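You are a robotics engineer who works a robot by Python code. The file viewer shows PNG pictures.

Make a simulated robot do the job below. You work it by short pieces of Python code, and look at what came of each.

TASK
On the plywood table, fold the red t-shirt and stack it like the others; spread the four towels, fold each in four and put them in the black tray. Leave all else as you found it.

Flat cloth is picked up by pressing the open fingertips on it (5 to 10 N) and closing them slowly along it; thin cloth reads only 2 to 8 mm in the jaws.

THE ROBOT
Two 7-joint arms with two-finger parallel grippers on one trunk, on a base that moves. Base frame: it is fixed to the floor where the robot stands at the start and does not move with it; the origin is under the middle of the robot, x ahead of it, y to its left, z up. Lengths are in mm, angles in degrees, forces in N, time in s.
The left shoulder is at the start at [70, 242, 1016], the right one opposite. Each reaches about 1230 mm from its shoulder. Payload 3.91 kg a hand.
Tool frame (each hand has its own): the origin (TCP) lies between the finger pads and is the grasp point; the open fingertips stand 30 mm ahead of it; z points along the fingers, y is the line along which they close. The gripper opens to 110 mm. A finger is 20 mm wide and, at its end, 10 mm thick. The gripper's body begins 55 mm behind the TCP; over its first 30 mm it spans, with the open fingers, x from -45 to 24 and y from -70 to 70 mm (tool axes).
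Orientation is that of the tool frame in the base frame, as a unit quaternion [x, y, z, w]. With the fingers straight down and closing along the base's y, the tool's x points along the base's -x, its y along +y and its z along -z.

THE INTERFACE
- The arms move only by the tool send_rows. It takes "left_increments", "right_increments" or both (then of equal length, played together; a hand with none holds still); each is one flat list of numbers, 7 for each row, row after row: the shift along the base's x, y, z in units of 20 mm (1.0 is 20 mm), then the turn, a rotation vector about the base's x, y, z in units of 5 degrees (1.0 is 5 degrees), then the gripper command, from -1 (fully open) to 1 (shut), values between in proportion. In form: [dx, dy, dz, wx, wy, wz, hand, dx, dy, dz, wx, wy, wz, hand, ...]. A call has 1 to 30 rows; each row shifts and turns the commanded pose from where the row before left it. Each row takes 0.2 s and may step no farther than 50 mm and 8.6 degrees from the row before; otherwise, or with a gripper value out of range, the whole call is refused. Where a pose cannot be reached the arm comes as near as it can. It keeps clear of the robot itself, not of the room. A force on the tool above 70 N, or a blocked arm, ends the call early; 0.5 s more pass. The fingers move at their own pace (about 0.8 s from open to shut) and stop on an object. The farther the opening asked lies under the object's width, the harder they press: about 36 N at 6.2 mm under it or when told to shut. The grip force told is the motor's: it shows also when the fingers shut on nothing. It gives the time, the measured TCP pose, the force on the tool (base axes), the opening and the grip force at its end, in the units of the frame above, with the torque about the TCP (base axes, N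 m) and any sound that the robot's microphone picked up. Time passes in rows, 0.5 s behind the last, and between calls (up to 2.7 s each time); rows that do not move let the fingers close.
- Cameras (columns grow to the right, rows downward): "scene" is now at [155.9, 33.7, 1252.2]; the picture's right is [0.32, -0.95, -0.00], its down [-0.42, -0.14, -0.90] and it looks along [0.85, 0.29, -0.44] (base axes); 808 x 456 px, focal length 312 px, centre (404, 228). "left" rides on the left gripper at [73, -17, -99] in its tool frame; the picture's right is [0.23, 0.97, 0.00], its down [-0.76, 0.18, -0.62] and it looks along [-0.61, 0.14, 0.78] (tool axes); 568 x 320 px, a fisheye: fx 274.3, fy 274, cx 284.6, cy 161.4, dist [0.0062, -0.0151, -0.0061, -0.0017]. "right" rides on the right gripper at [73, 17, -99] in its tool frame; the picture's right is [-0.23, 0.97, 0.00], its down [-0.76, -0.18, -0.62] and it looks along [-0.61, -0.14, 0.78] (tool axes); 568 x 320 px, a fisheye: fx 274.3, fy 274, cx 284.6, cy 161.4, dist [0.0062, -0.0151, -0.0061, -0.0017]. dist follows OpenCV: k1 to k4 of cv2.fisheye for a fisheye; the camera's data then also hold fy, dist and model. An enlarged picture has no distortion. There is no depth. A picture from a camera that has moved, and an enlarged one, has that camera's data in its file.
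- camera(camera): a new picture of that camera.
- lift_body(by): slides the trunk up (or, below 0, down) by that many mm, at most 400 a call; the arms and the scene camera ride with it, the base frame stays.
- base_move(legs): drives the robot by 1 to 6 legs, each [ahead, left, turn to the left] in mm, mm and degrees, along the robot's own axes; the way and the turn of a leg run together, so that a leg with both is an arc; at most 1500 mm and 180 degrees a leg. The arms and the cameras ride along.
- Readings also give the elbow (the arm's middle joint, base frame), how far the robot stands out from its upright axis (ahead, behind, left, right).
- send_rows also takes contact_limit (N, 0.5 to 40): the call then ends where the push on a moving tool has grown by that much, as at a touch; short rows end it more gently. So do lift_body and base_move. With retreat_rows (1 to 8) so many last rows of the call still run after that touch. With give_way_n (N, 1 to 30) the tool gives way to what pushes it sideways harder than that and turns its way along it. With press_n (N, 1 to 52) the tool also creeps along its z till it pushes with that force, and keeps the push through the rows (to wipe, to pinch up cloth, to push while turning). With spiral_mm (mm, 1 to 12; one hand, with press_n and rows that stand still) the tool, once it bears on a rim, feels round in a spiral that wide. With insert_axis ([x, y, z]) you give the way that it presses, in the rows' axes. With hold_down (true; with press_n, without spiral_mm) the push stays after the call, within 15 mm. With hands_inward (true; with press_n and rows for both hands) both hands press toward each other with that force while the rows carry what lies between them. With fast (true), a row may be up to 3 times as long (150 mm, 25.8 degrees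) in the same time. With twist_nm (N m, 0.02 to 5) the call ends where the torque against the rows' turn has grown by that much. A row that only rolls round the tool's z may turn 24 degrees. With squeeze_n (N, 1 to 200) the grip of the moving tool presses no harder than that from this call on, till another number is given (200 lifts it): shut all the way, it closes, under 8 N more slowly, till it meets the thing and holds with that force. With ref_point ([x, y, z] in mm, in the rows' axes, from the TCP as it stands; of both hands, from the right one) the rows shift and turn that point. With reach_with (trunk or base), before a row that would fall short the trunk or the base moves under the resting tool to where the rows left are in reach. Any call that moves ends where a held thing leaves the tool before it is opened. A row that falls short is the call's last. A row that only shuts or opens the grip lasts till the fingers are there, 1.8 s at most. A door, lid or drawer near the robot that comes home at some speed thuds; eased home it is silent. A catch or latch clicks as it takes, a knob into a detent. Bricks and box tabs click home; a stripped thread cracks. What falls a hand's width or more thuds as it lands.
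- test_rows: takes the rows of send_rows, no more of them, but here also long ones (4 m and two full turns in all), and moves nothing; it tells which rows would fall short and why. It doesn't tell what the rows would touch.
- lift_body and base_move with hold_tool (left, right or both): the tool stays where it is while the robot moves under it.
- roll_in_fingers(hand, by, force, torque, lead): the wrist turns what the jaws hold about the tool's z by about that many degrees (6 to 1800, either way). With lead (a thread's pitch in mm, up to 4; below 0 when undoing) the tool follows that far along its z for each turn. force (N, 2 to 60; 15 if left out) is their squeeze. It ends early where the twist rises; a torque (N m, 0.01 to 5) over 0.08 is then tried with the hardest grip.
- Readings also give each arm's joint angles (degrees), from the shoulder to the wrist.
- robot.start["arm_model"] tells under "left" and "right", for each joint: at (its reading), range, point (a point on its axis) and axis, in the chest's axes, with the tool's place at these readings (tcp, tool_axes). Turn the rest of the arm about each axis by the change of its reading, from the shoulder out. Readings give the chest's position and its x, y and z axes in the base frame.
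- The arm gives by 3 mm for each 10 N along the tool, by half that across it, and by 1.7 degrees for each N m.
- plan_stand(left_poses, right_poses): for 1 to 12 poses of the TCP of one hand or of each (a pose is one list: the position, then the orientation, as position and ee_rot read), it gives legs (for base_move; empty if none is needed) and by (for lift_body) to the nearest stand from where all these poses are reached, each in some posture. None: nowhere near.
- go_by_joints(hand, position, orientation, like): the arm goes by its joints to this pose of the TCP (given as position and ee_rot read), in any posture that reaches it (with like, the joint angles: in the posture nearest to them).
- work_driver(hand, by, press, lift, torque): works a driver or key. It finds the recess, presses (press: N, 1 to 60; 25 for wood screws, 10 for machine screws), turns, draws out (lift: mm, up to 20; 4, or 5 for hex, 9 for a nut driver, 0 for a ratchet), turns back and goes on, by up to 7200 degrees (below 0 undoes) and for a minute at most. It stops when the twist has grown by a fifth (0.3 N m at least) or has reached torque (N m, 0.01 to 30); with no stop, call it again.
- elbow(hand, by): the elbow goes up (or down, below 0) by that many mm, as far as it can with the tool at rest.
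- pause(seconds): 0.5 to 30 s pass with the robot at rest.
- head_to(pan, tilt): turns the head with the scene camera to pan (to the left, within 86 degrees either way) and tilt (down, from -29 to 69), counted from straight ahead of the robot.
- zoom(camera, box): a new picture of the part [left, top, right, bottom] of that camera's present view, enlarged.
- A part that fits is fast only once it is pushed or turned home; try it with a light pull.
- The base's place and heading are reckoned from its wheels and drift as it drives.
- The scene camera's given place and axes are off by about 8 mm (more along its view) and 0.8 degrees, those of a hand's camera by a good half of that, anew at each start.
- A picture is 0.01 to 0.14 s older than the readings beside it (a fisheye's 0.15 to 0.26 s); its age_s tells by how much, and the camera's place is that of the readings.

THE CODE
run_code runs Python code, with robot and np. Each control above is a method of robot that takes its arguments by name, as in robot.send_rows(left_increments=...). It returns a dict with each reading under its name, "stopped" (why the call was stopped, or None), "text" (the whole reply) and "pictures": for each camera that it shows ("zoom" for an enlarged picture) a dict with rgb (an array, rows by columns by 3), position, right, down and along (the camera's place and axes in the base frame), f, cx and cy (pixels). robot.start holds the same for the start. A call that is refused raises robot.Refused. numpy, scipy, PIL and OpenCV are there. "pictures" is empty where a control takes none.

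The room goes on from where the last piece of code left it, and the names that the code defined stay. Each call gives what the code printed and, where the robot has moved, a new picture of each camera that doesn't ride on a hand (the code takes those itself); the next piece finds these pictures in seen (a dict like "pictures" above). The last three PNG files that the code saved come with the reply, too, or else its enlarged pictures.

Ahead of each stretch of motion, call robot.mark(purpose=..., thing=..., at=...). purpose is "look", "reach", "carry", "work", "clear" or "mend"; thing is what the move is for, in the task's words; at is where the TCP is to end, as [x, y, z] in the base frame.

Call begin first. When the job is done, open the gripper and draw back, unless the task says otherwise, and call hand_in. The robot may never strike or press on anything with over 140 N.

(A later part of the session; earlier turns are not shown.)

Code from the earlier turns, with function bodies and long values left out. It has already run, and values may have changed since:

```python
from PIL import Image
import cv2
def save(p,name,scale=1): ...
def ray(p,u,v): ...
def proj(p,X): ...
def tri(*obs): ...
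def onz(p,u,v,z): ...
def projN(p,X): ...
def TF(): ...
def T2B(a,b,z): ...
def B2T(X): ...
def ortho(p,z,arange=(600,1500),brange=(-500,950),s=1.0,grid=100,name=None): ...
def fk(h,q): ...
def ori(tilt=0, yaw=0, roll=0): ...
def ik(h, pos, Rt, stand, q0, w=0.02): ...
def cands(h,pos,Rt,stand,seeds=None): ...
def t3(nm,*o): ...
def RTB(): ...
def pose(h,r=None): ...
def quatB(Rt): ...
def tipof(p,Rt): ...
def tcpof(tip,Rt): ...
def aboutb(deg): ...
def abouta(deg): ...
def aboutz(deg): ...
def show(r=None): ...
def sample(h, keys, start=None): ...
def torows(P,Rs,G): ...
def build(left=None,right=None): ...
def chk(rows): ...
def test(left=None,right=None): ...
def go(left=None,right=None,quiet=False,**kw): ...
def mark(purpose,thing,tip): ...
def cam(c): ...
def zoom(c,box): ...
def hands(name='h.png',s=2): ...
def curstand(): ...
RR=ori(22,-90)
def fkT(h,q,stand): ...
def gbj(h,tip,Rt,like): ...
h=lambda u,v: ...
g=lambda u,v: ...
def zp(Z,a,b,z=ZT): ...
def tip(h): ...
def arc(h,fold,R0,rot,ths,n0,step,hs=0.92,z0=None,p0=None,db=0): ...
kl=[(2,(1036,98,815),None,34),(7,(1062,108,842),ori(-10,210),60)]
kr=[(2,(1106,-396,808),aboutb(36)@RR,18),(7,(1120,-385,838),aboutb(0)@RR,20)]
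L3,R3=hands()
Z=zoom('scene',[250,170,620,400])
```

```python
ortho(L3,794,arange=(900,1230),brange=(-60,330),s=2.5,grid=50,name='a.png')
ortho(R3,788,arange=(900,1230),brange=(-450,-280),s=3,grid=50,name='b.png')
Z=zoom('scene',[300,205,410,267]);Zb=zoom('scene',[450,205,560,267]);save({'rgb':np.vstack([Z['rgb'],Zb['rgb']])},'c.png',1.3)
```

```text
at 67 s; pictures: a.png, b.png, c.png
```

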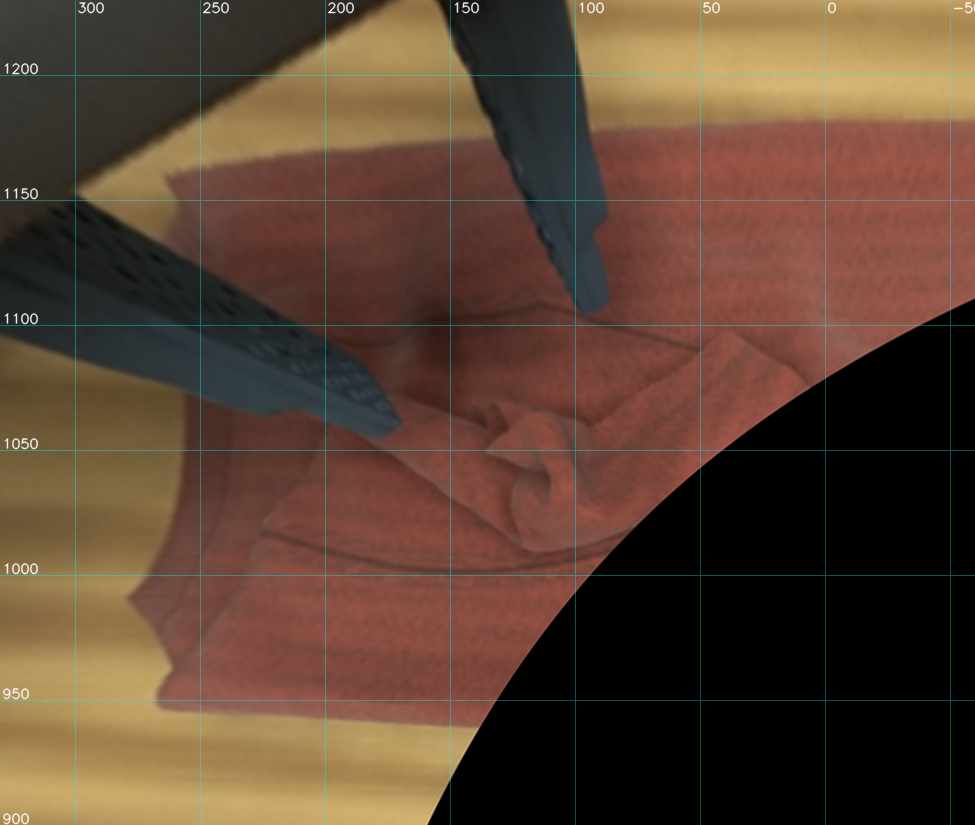

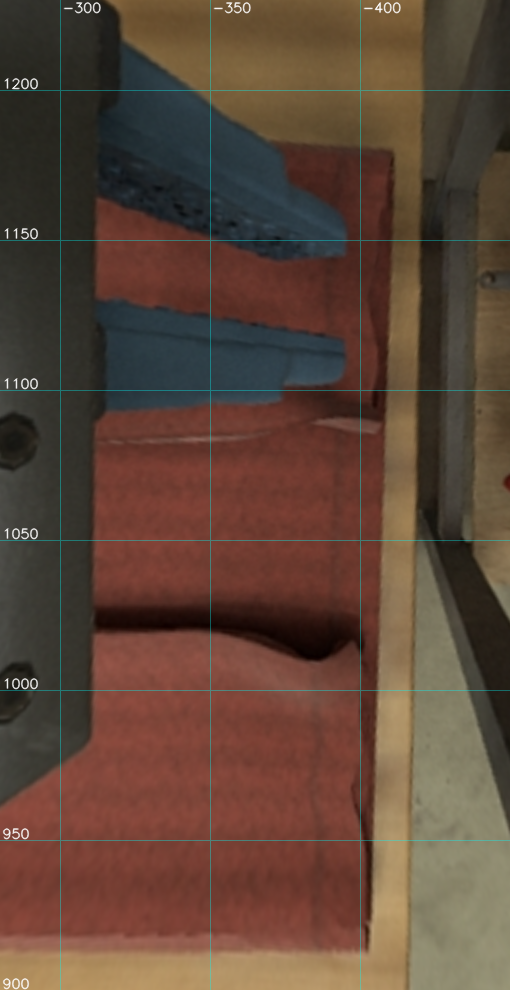

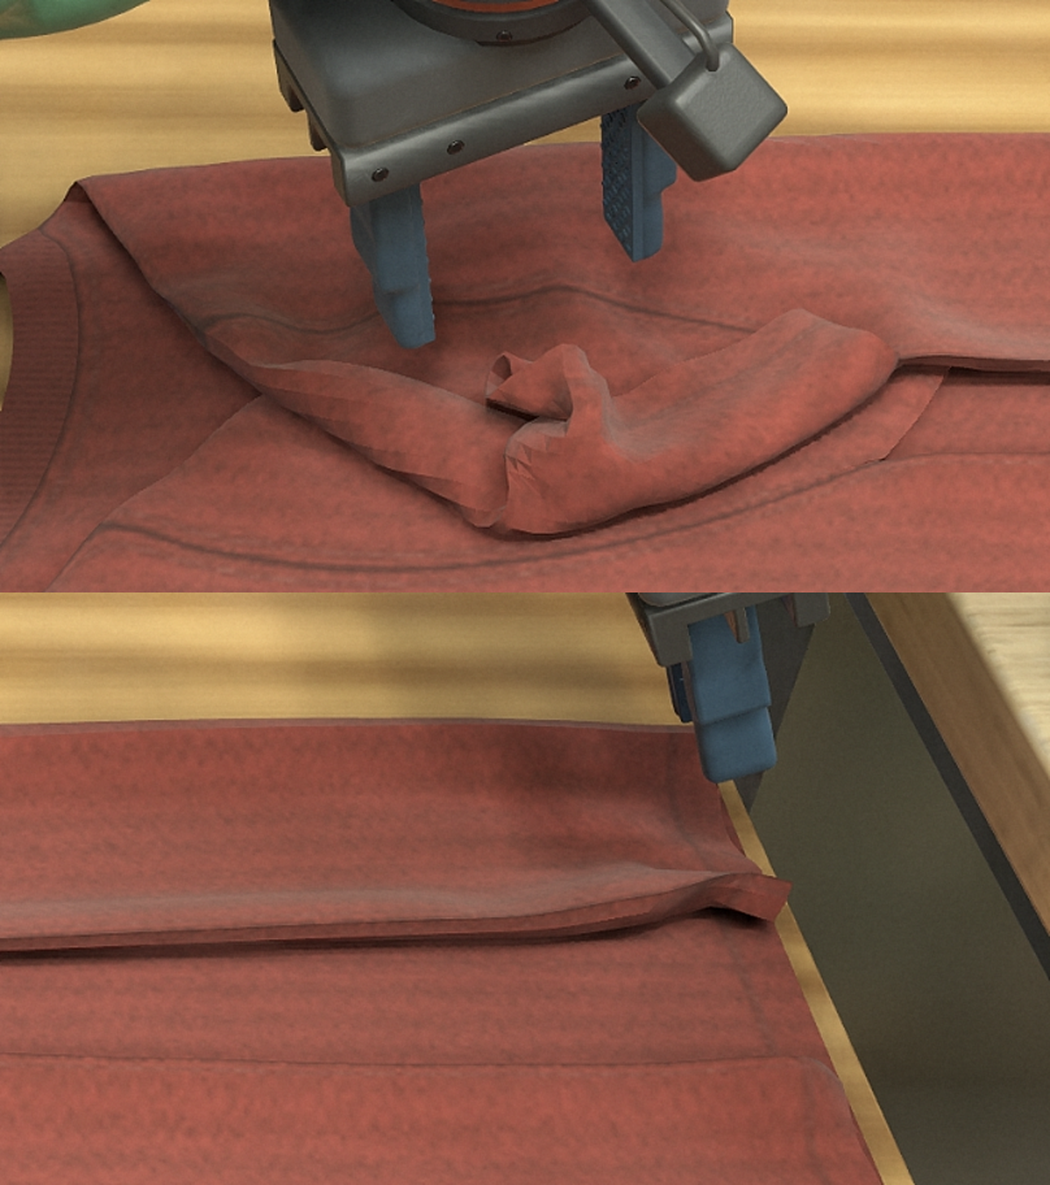

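```python
RS=ori(-20,180)   # closing along b, camera on my side, fingers leaning away from me
mark('mend','red t-shirt, smooth the far cuff',(975,85,875))
kl=[(3,(1108,102,818),ori(0,203),50),(5,(1106,100,793),ori(0,200),50),(9,(1045,92,793),ori(0,200),50),(13,(980,82,794),ori(0,200),50),(16,(985,110,840),ori(-10,190),50)]
kr=[(8,(1060,-330,870),ori(5,-135),30),(16,(980,-190,860),RS,40)]
test(kl,kr);go(kl,kr)
L3,R3=hands()
Z=zoom('scene',[250,170,620,400]);save(Z,'a.png',1.5)
ortho(Z,778,arange=(850,1300),brange=(-480,380),s=1.4,grid=50,name='b.png')
```

```text
left 16 rows, max step 25.4 max turn 4.7
right 16 rows, max step 26.3 max turn 6.4
every row is in reach
t 71.1 stopped: None
left tip [985.4 110.2 839.2] z [ 0.17  0.03 -0.98] F [-0.2 -0.   0.1] open 50.4 gf 0.0 q [66, 43, -78, 114, 62, -90, 79] elb [ 727.  558. 1054.]
right tip [ 979.  -189.5  859.7] z [ 0.34  0.01 -0.94] F [0.6 0.4 0.2] open 40.6 gf 0.1 q [83, 48, -98, 120, 59, -75, 77] elb [ 711. -647. 1162.]
["left joints allow a turn about the tool's z of: [260.0, -110.0]", "right joints allow a turn about the tool's z of: [100.0, -260.0]"]
at 71 s; pictures: scene, h.png, a.png, b.png
```

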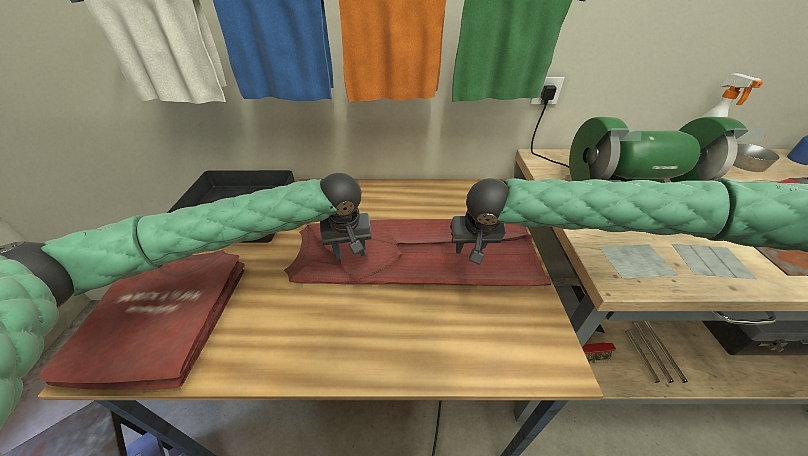

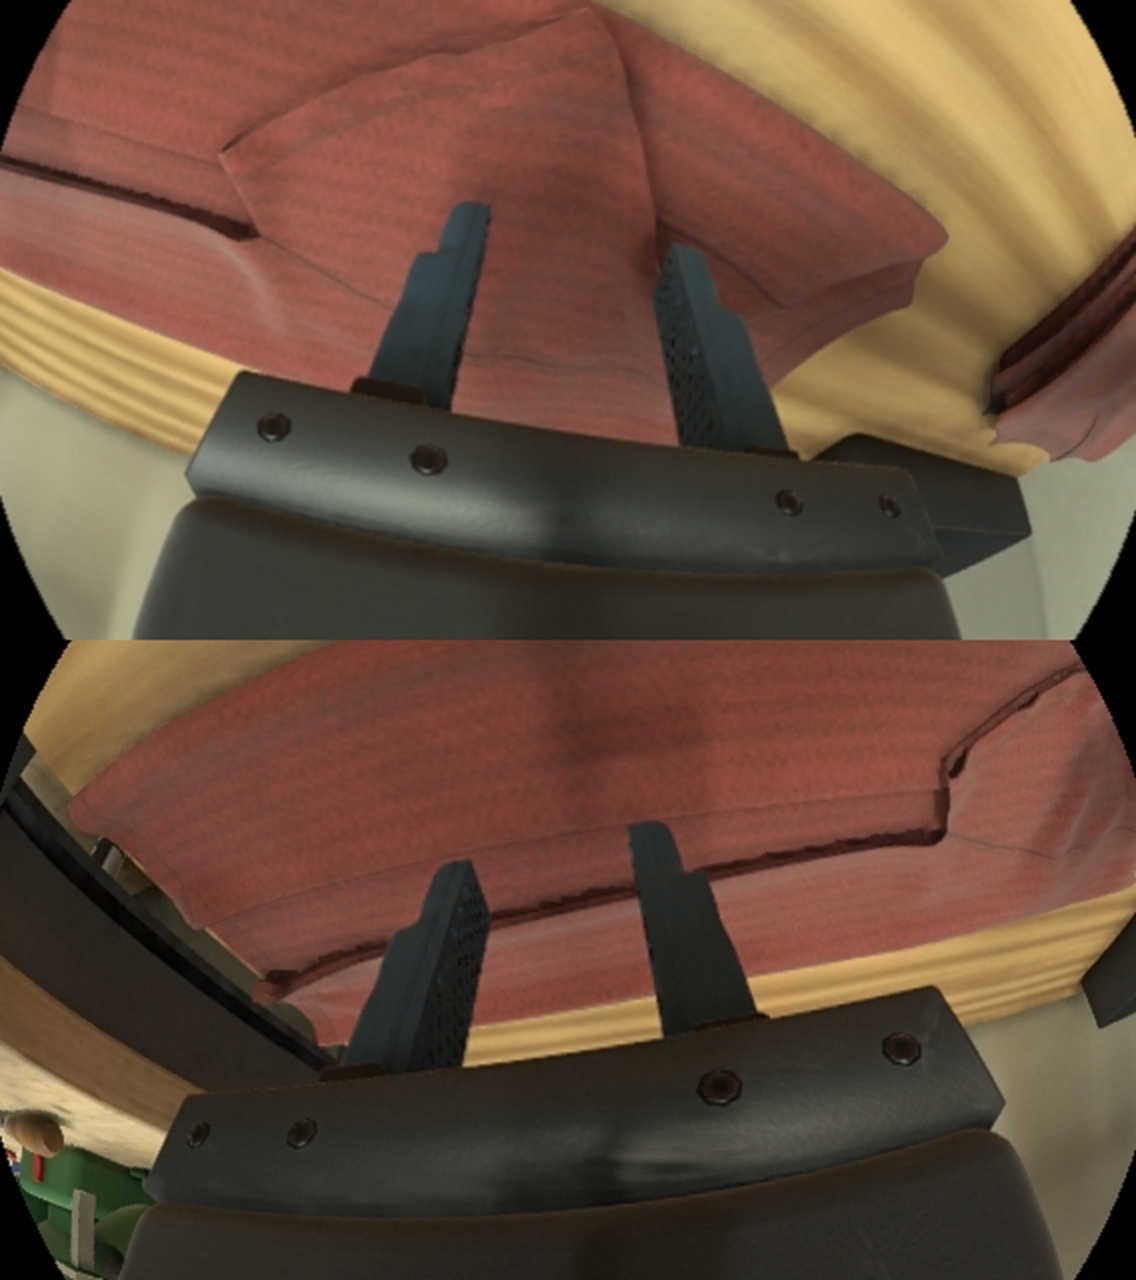

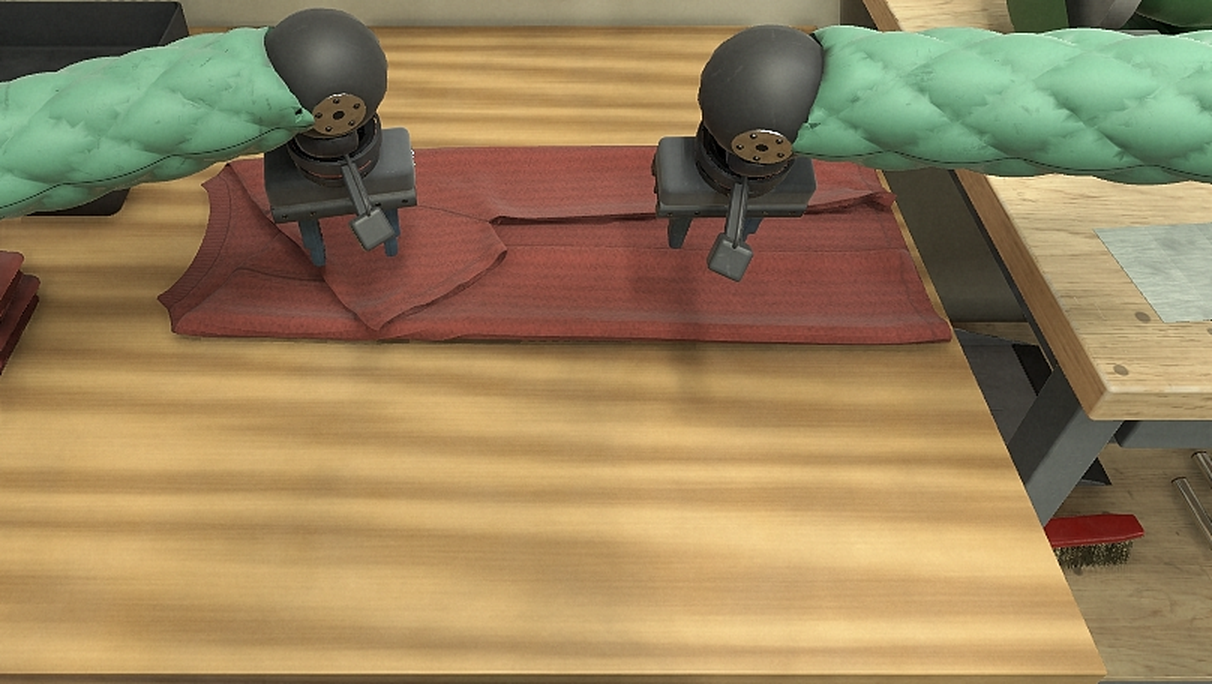

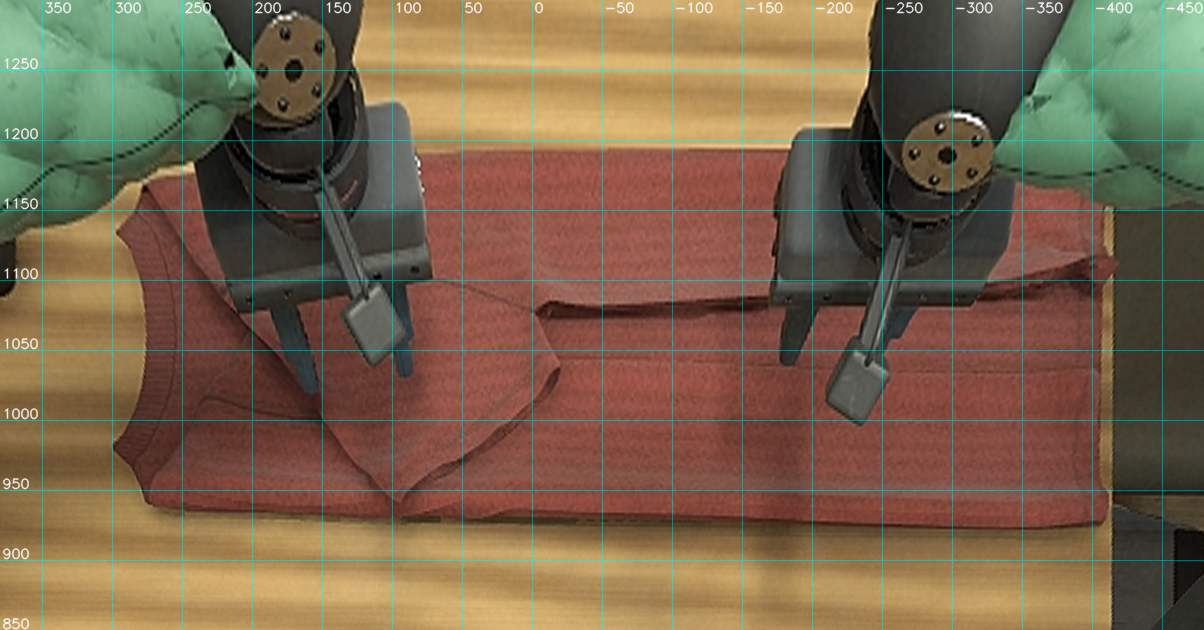

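```python
mark('reach','red t-shirt, shoulders',(1145,254,832))
kl=[(5,(1110,195,850),RS,46),(9,(1153,250,830),RS,46),(14,(1153,254,803),RS,46)]
kr=[(5,(966,-10,855),RS,46),(10,(966,190,838),RS,46),(12,(966,245,820),RS,46),(14,(967,254,803),RS,46)]
test(kl,kr);go(kl,kr)
L3,R3=hands()
a=ortho(L3,785,arange=(1060,1220),brange=(170,340),s=3,grid=50);b=ortho(R3,785,arange=(880,1040),brange=(170,340),s=3,grid=50)
Image.fromarray(np.hstack([a,b])).save('a.png')
```

```text
left 14 rows, max step 36.0 max turn 2.8
right 14 rows, max step 42.6 max turn 0.1
every row is in reach
t 75.1 stopped: None
left tip [1152.4  253.5  802.8] z [ 0.34  0.   -0.94] F [-0.3  0.2  0. ] open 47.3 gf 0.0 q [67, 47, -78, 95, 58, -72, 50] elb [ 703.  590. 1067.]
right tip [967.7 253.  803.5] z [ 0.34 -0.   -0.94] F [0.5 0.8 0.3] open 46.5 gf 0.0 q [77, 1, -98, 92, 56, -84, 94] elb [ 858. -245. 1091.]
["left joints allow a turn about the tool's z of: [230.0, -130.0]", "right joints allow a turn about the tool's z of: [120.0, -270.0]"]
at 75 s; pictures: scene, h.png, a.png
```

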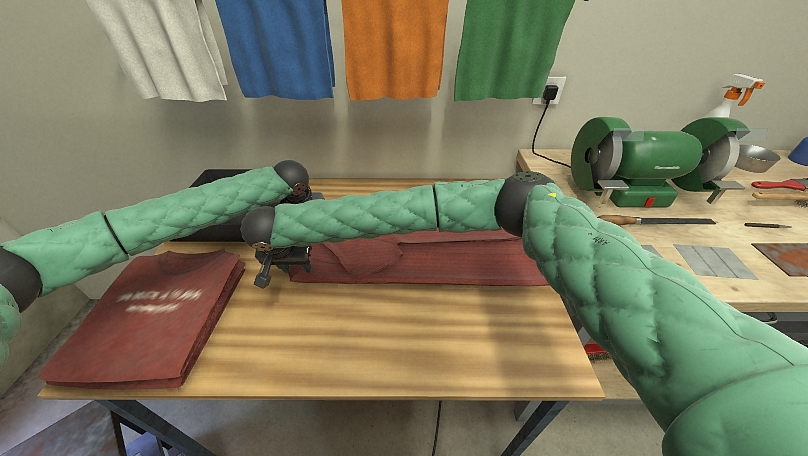

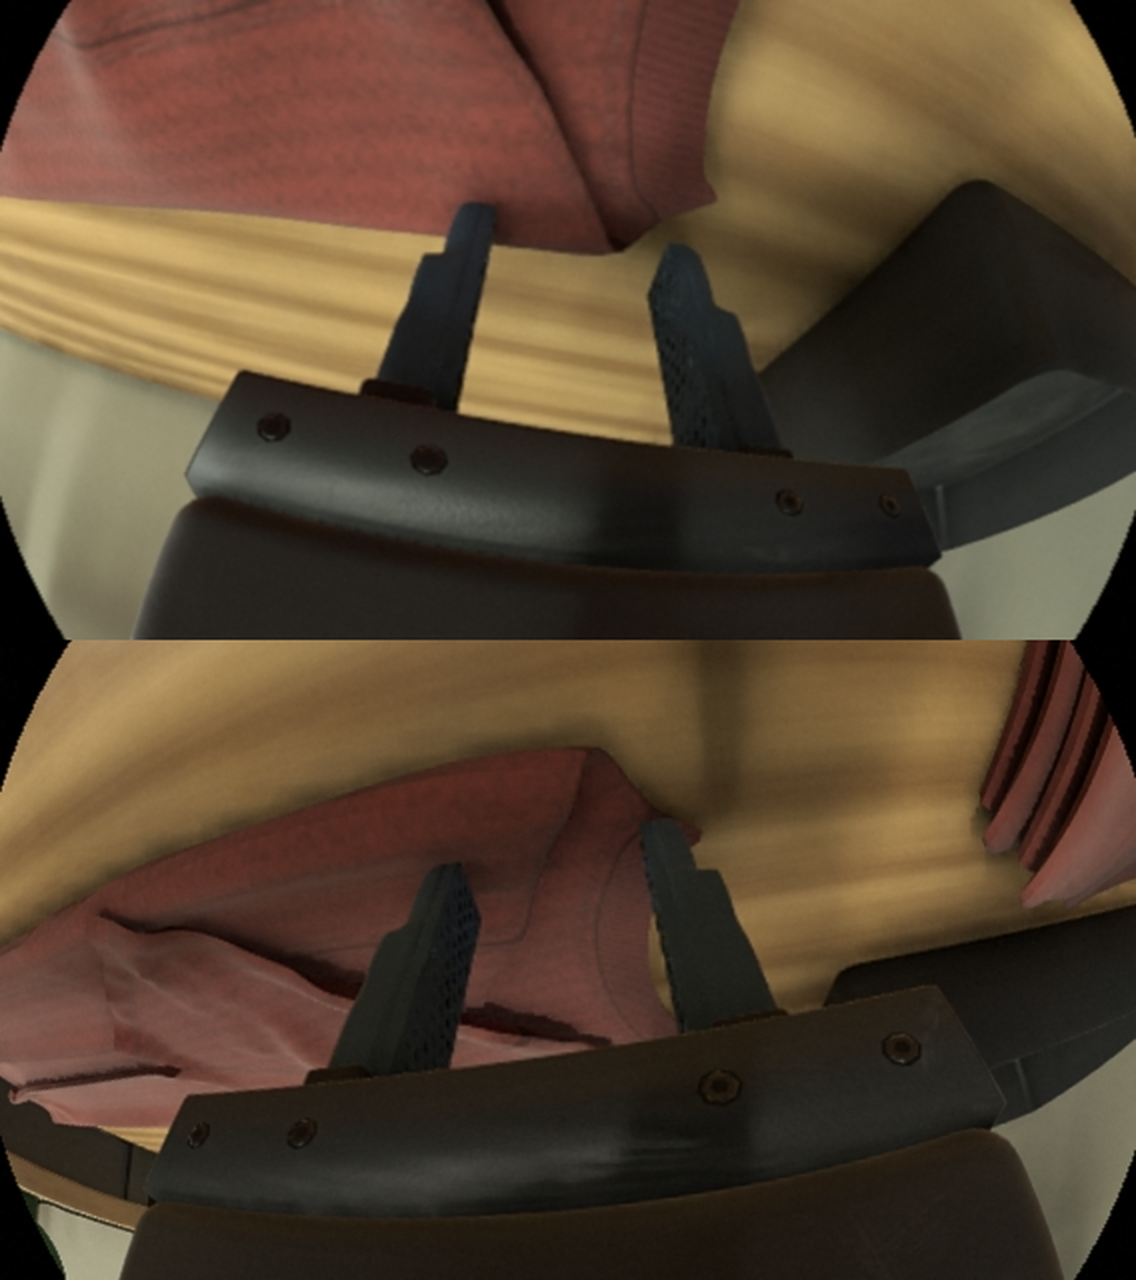

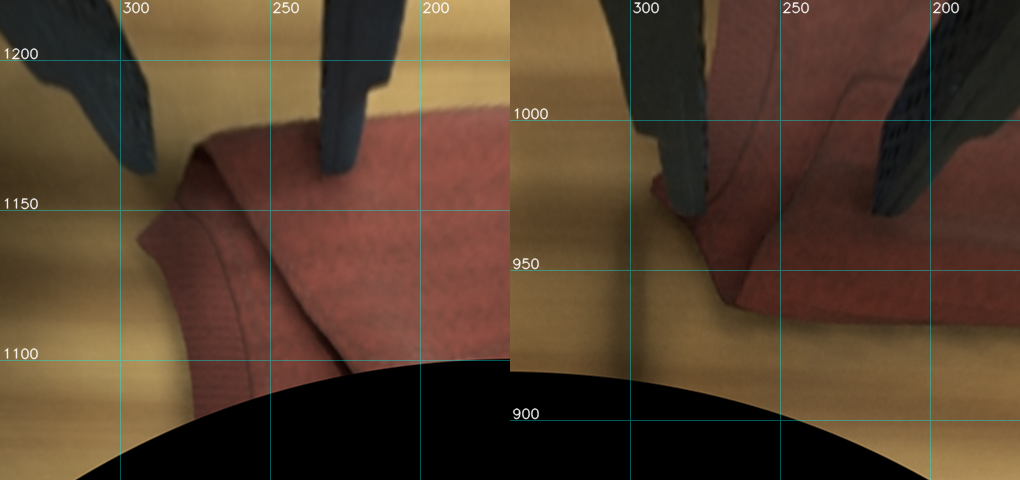

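```python
mark('work','red t-shirt, pinch the shoulders',(1146,232,818))
tl,tr=tip('left'),tip('right')
go(left=[(2,tl+[2,-1,-8]),(6,None)],right=[(2,tr+[1,-3,-8]),(6,None)],press_n=8)
tl,tr=tip('left'),tip('right')
go(left=[(7,tl+[0,-20,0],None,0),(10,None)],right=[(7,tr+[0,-20,0],None,0),(10,None)],press_n=8)
L3,R3=hands()
```

```text
t 76.9 stopped: None
left tip [1158.2  251.6  786.7] z [ 0.34 -0.01 -0.94] F [-2.3 -0.   7.4] open 44.5 gf 0.1 q [66, 46, -78, 93, 58, -71, 49] elb [ 706.  583. 1058.]
right tip [972.  249.7 786.7] z [ 0.34 -0.01 -0.94] F [0.7 0.7 7.3] open 45.8 gf 0.0 q [76, 1, -98, 90, 55, -83, 93] elb [ 855. -244. 1081.]
["left joints allow a turn about the tool's z of: [230.0, -130.0]", "right joints allow a turn about the tool's z of: [120.0, -270.0]"]
t 84.1 stopped: None
left tip [1159.4  233.   786.7] z [ 0.35 -0.   -0.94] F [-1.8  1.5  9.9] open 5.2 gf 4.3 q [66, 45, -78, 93, 56, -72, 51] elb [ 713.  573. 1053.]
right tip [972.2 230.6 786.9] z [ 0.34 -0.01 -0.94] F [0.5 1.5 8.3] open 2.3 gf 36.6 q [76, 3, -98, 92, 55, -83, 93] elb [ 855. -264. 1079.]
["left joints allow a turn about the tool's z of: [230.0, -130.0]", "right joints allow a turn about the tool's z of: [120.0, -270.0]"]
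at 84 s; pictures: scene, h.png
```

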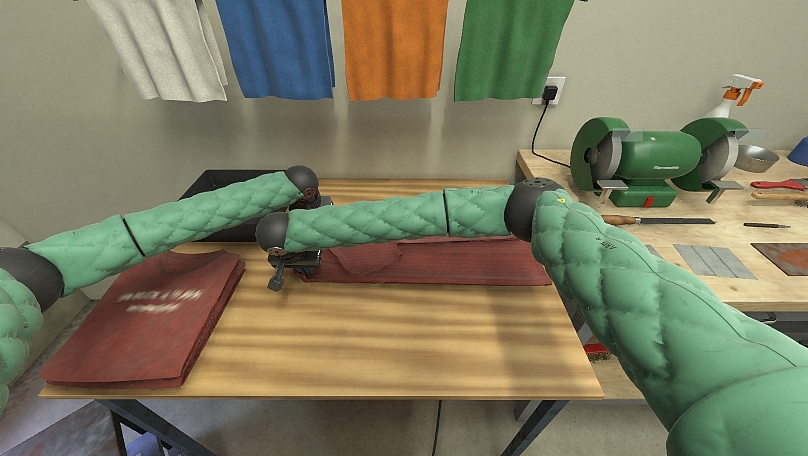

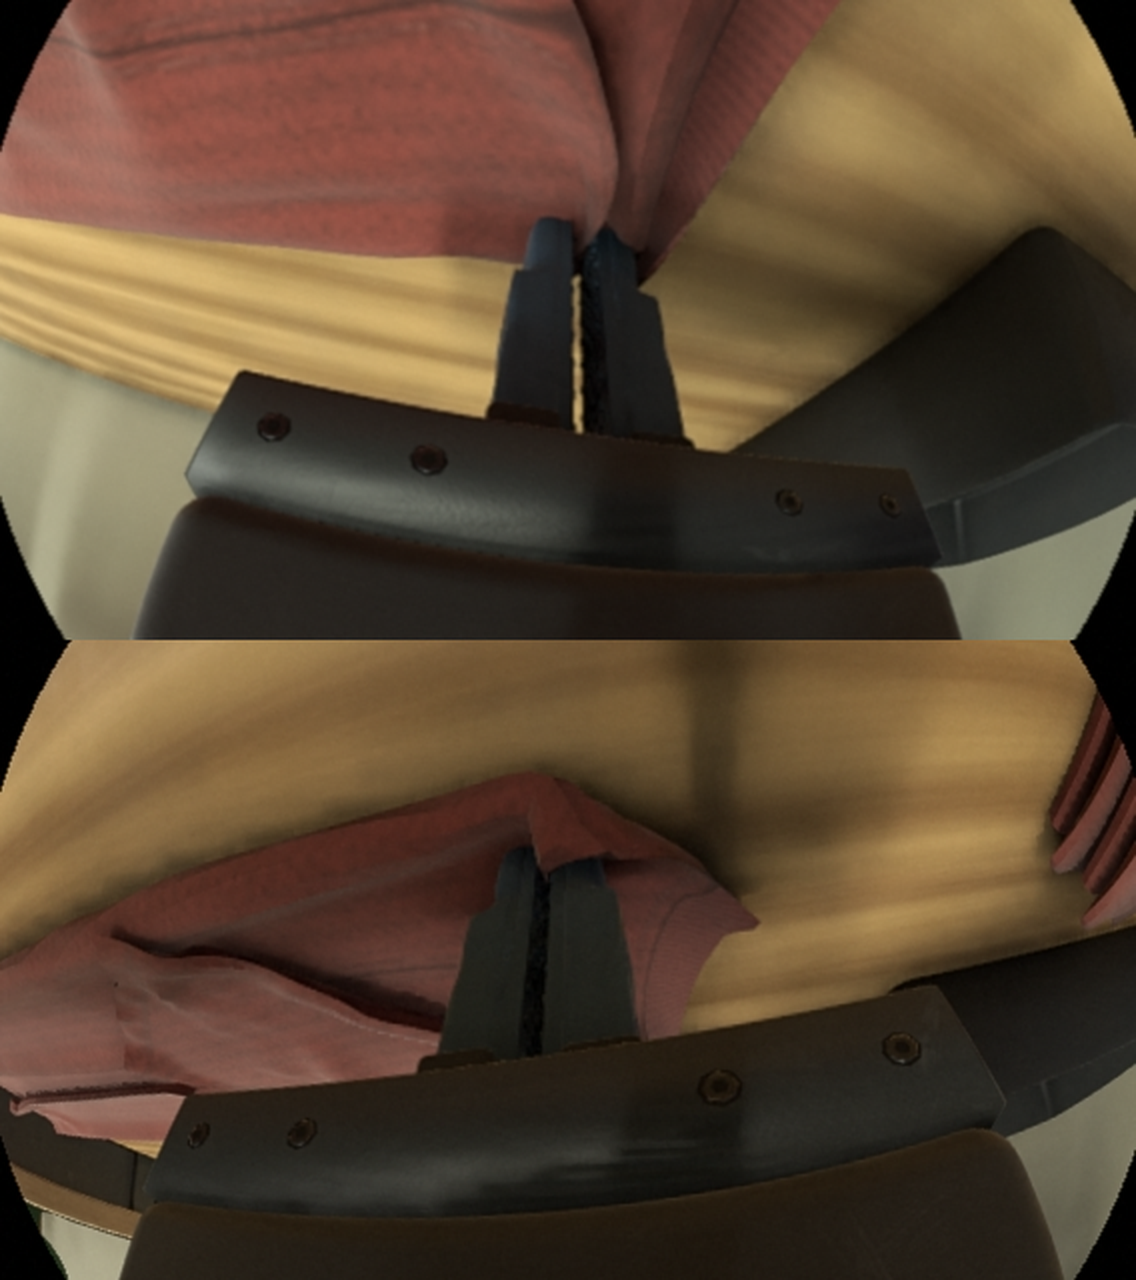

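```python
mark('work','red t-shirt, fold the top half over',(1150,235,950))
tl,tr=tip('left'),tip('right')
go(left=[(2,tl+[0,0,20]),(7,tl+[0,5,140])],right=[(2,tr+[0,0,20]),(7,tr+[0,5,140])])
L3,R3=hands()
save(zoom('scene',[200,130,480,310]),'a.png',1.5)
```

```text
t 86.5 stopped: None
left tip [1159.1  237.7  922.4] z [ 0.34  0.01 -0.94] F [-0.2 -0.  -0.3] open 2.1 gf 36.0 q [73, 47, -74, 98, 62, -81, 50] elb [ 720.  586. 1109.]
right tip [972.  235.5 923.6] z [ 0.34 -0.01 -0.94] F [ 0.5  0.3 -0.1] open 2.3 gf 35.7 q [83, 4, -91, 96, 62, -90, 93] elb [ 868. -267. 1151.]
["left joints allow a turn about the tool's z of: [220.0, -130.0]", "right joints allow a turn about the tool's z of: [100.0, -200.0]"]
at 87 s; pictures: scene, h.png, a.png
```

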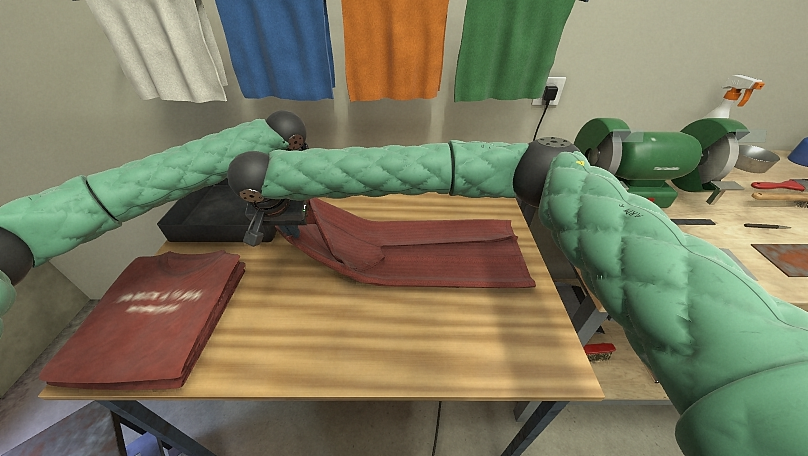

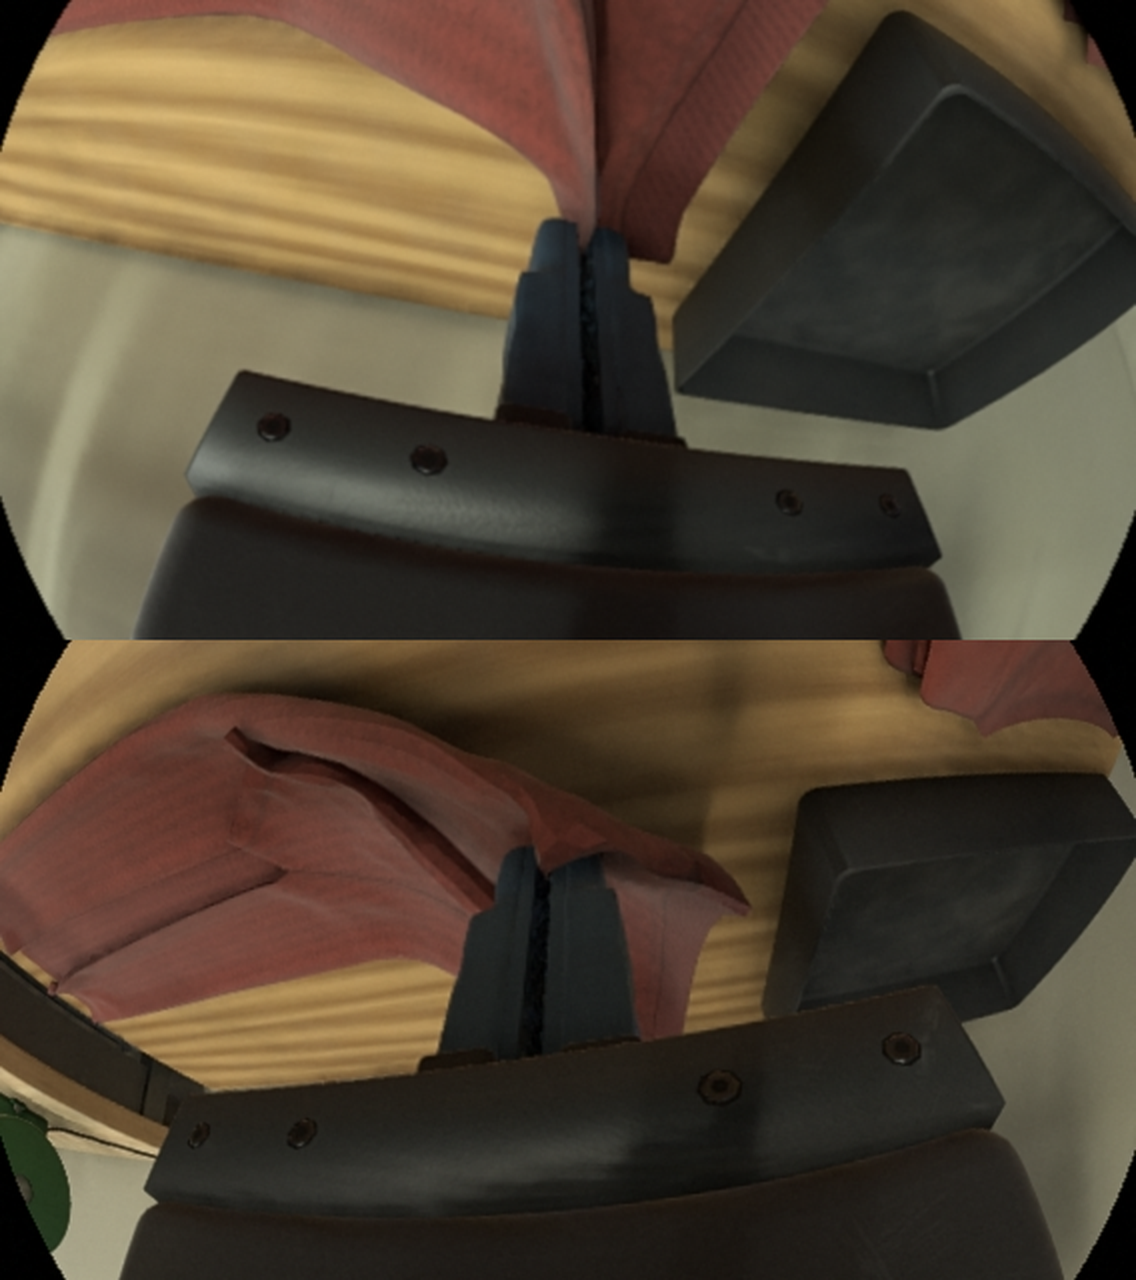

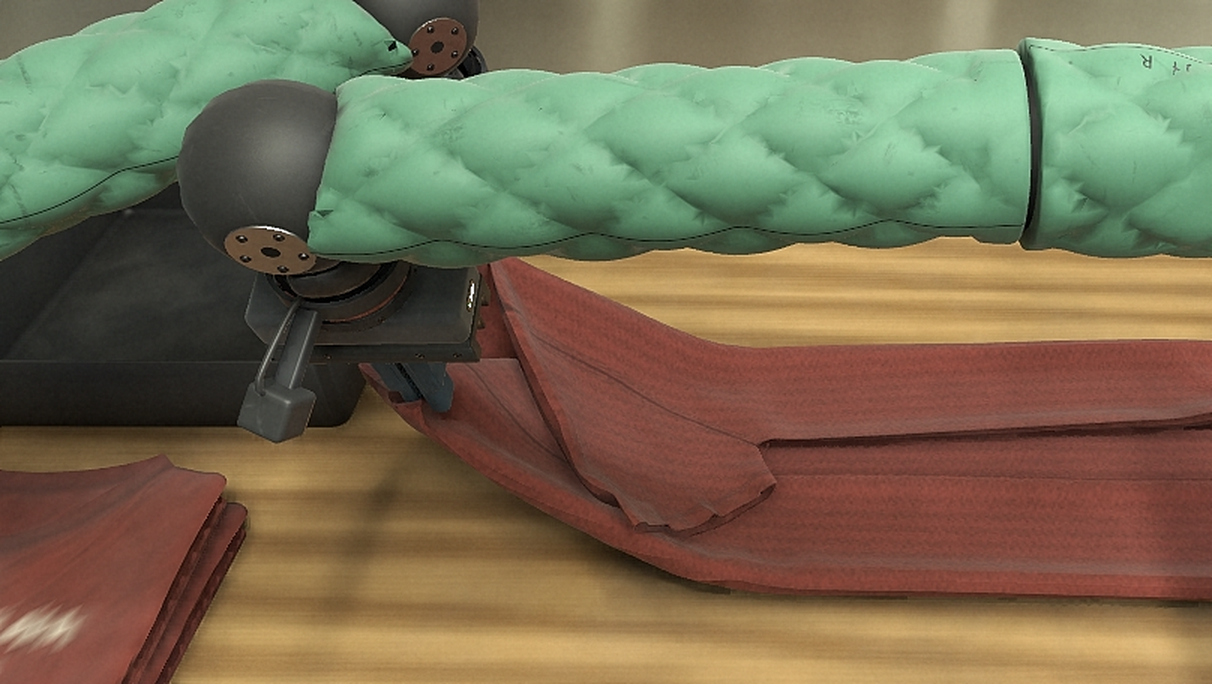

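```python
mark('work','red t-shirt, fold the top half over',(1150,50,1110))
kl=[(4,(1159,235,1030)),(7,(1159,205,1088)),(10,(1158,130,1098),abouta(5)@RS),(13,(1157,50,1085),abouta(10)@RS)]
kr=[(4,(972,235,1030)),(7,(972,205,1088)),(10,(971,130,1098),abouta(5)@RS),(13,(970,50,1085),abouta(10)@RS)]
test(kl,kr);go(kl,kr)
L3,R3=hands()
Z=zoom('scene',[250,130,580,330]);save(Z,'a.png',1.5)
ortho(Z,778,arange=(850,1300),brange=(-480,380),s=1.4,grid=50,name='b.png')
```

```text
left 13 rows, max step 30.2 max turn 1.7
right 13 rows, max step 29.7 max turn 1.8
every row is in reach
t 90.0 stopped: None
left tip [1157.3   49.2 1085.1] z [ 0.34  0.16 -0.93] F [-0.4  0.4 -0.1] open 2.1 gf 36.0 q [87, 28, -77, 94, 65, -101, 59] elb [ 830.  441. 1197.]
right tip [ 969.5   49.9 1085.1] z [ 0.33  0.16 -0.93] F [ 0.3  0.5 -0.4] open 2.3 gf 35.6 q [87, 26, -78, 115, 72, -90, 88] elb [ 830. -475. 1198.]
["left joints allow a turn about the tool's z of: [230.0, -120.0]", "right joints allow a turn about the tool's z of: [100.0, -260.0]"]
at 91 s; pictures: scene, h.png, a.png, b.png
```

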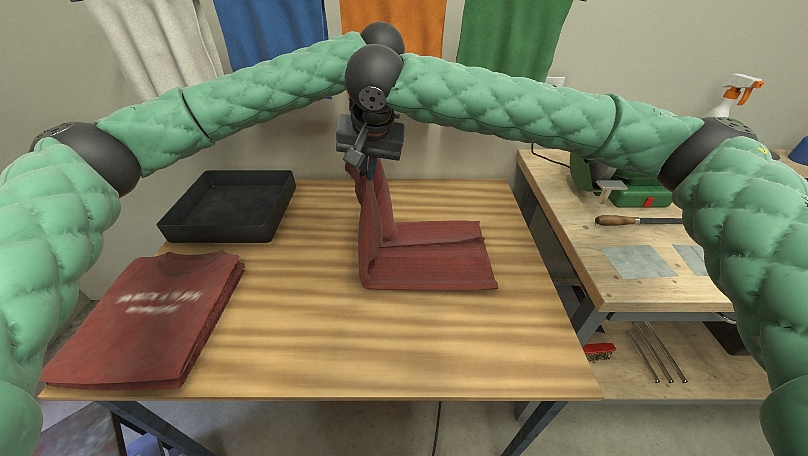

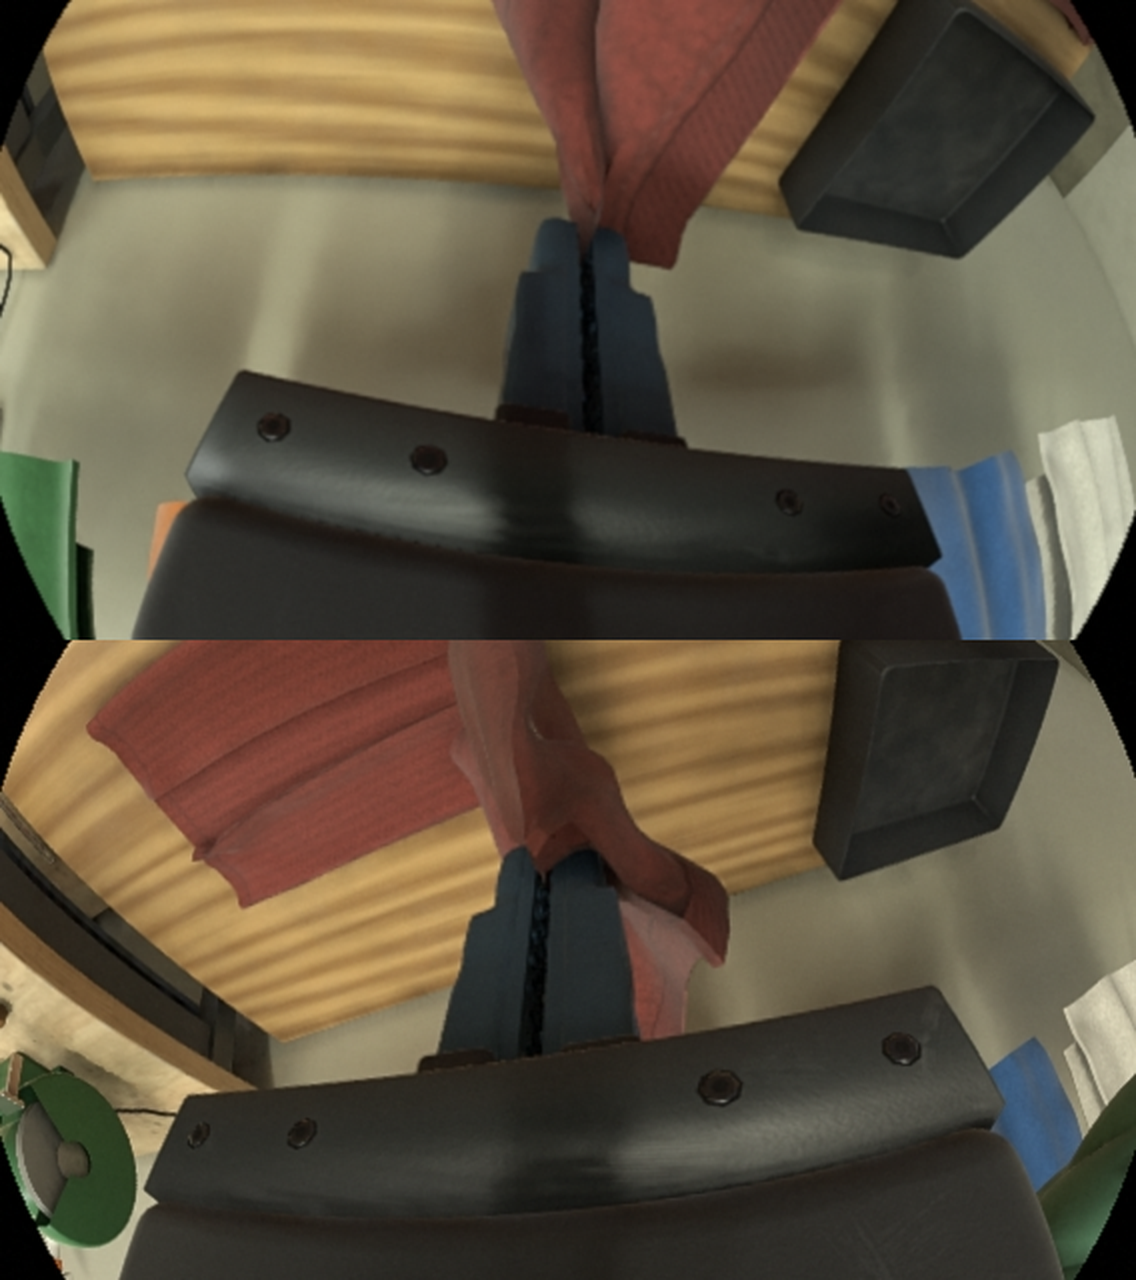

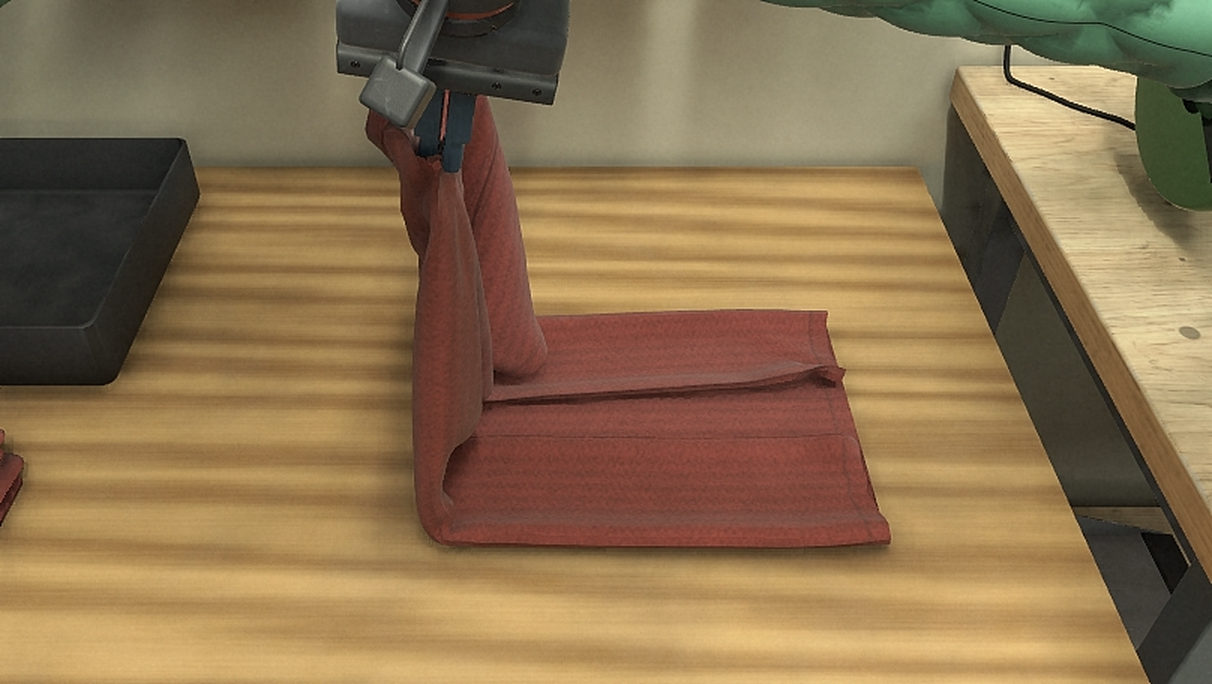

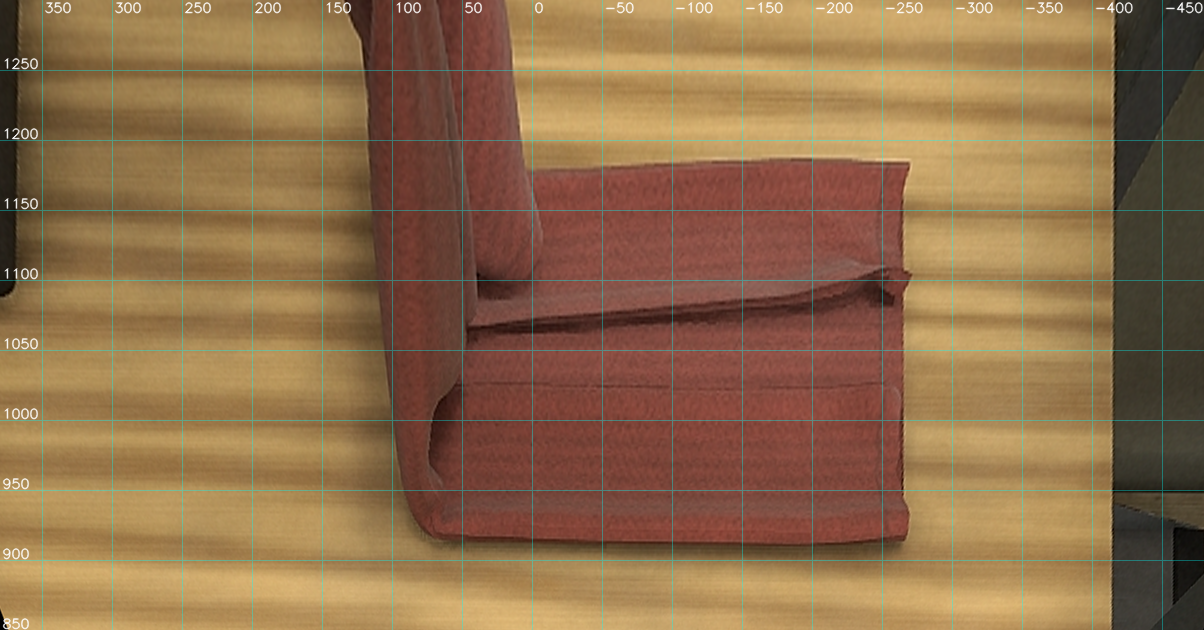

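```python
save(zoom('scene',[310,160,460,300]),'a.png',1.5)
def undist(p,center,f=500,size=(900,600)):
    o,d=ray(p,*center);rt=np.array(p['right']);rt=rt-d*(rt@d);rt/=np.linalg.norm(rt);dn=np.cross(d,rt)
    u,v=np.meshgrid(np.arange(size[0])-size[0]/2,np.arange(size[1])-size[1]/2)
    X=o+d+u[...,None]/f*rt+v[...,None]/f*dn
    uu,vv=projN(p,X);return {'rgb':cv2.remap(np.asarray(p['rgb']),uu.astype(np.float32),vv.astype(np.float32),cv2.INTER_CUBIC),'position':o,'right':rt,'down':dn,'along':d,'f':f,'cx':size[0]/2,'cy':size[1]/2}
save(zoom('right',[140,0,400,146]),'b.png',2)
```

```text
at 92 s; pictures: a.png, b.png
```

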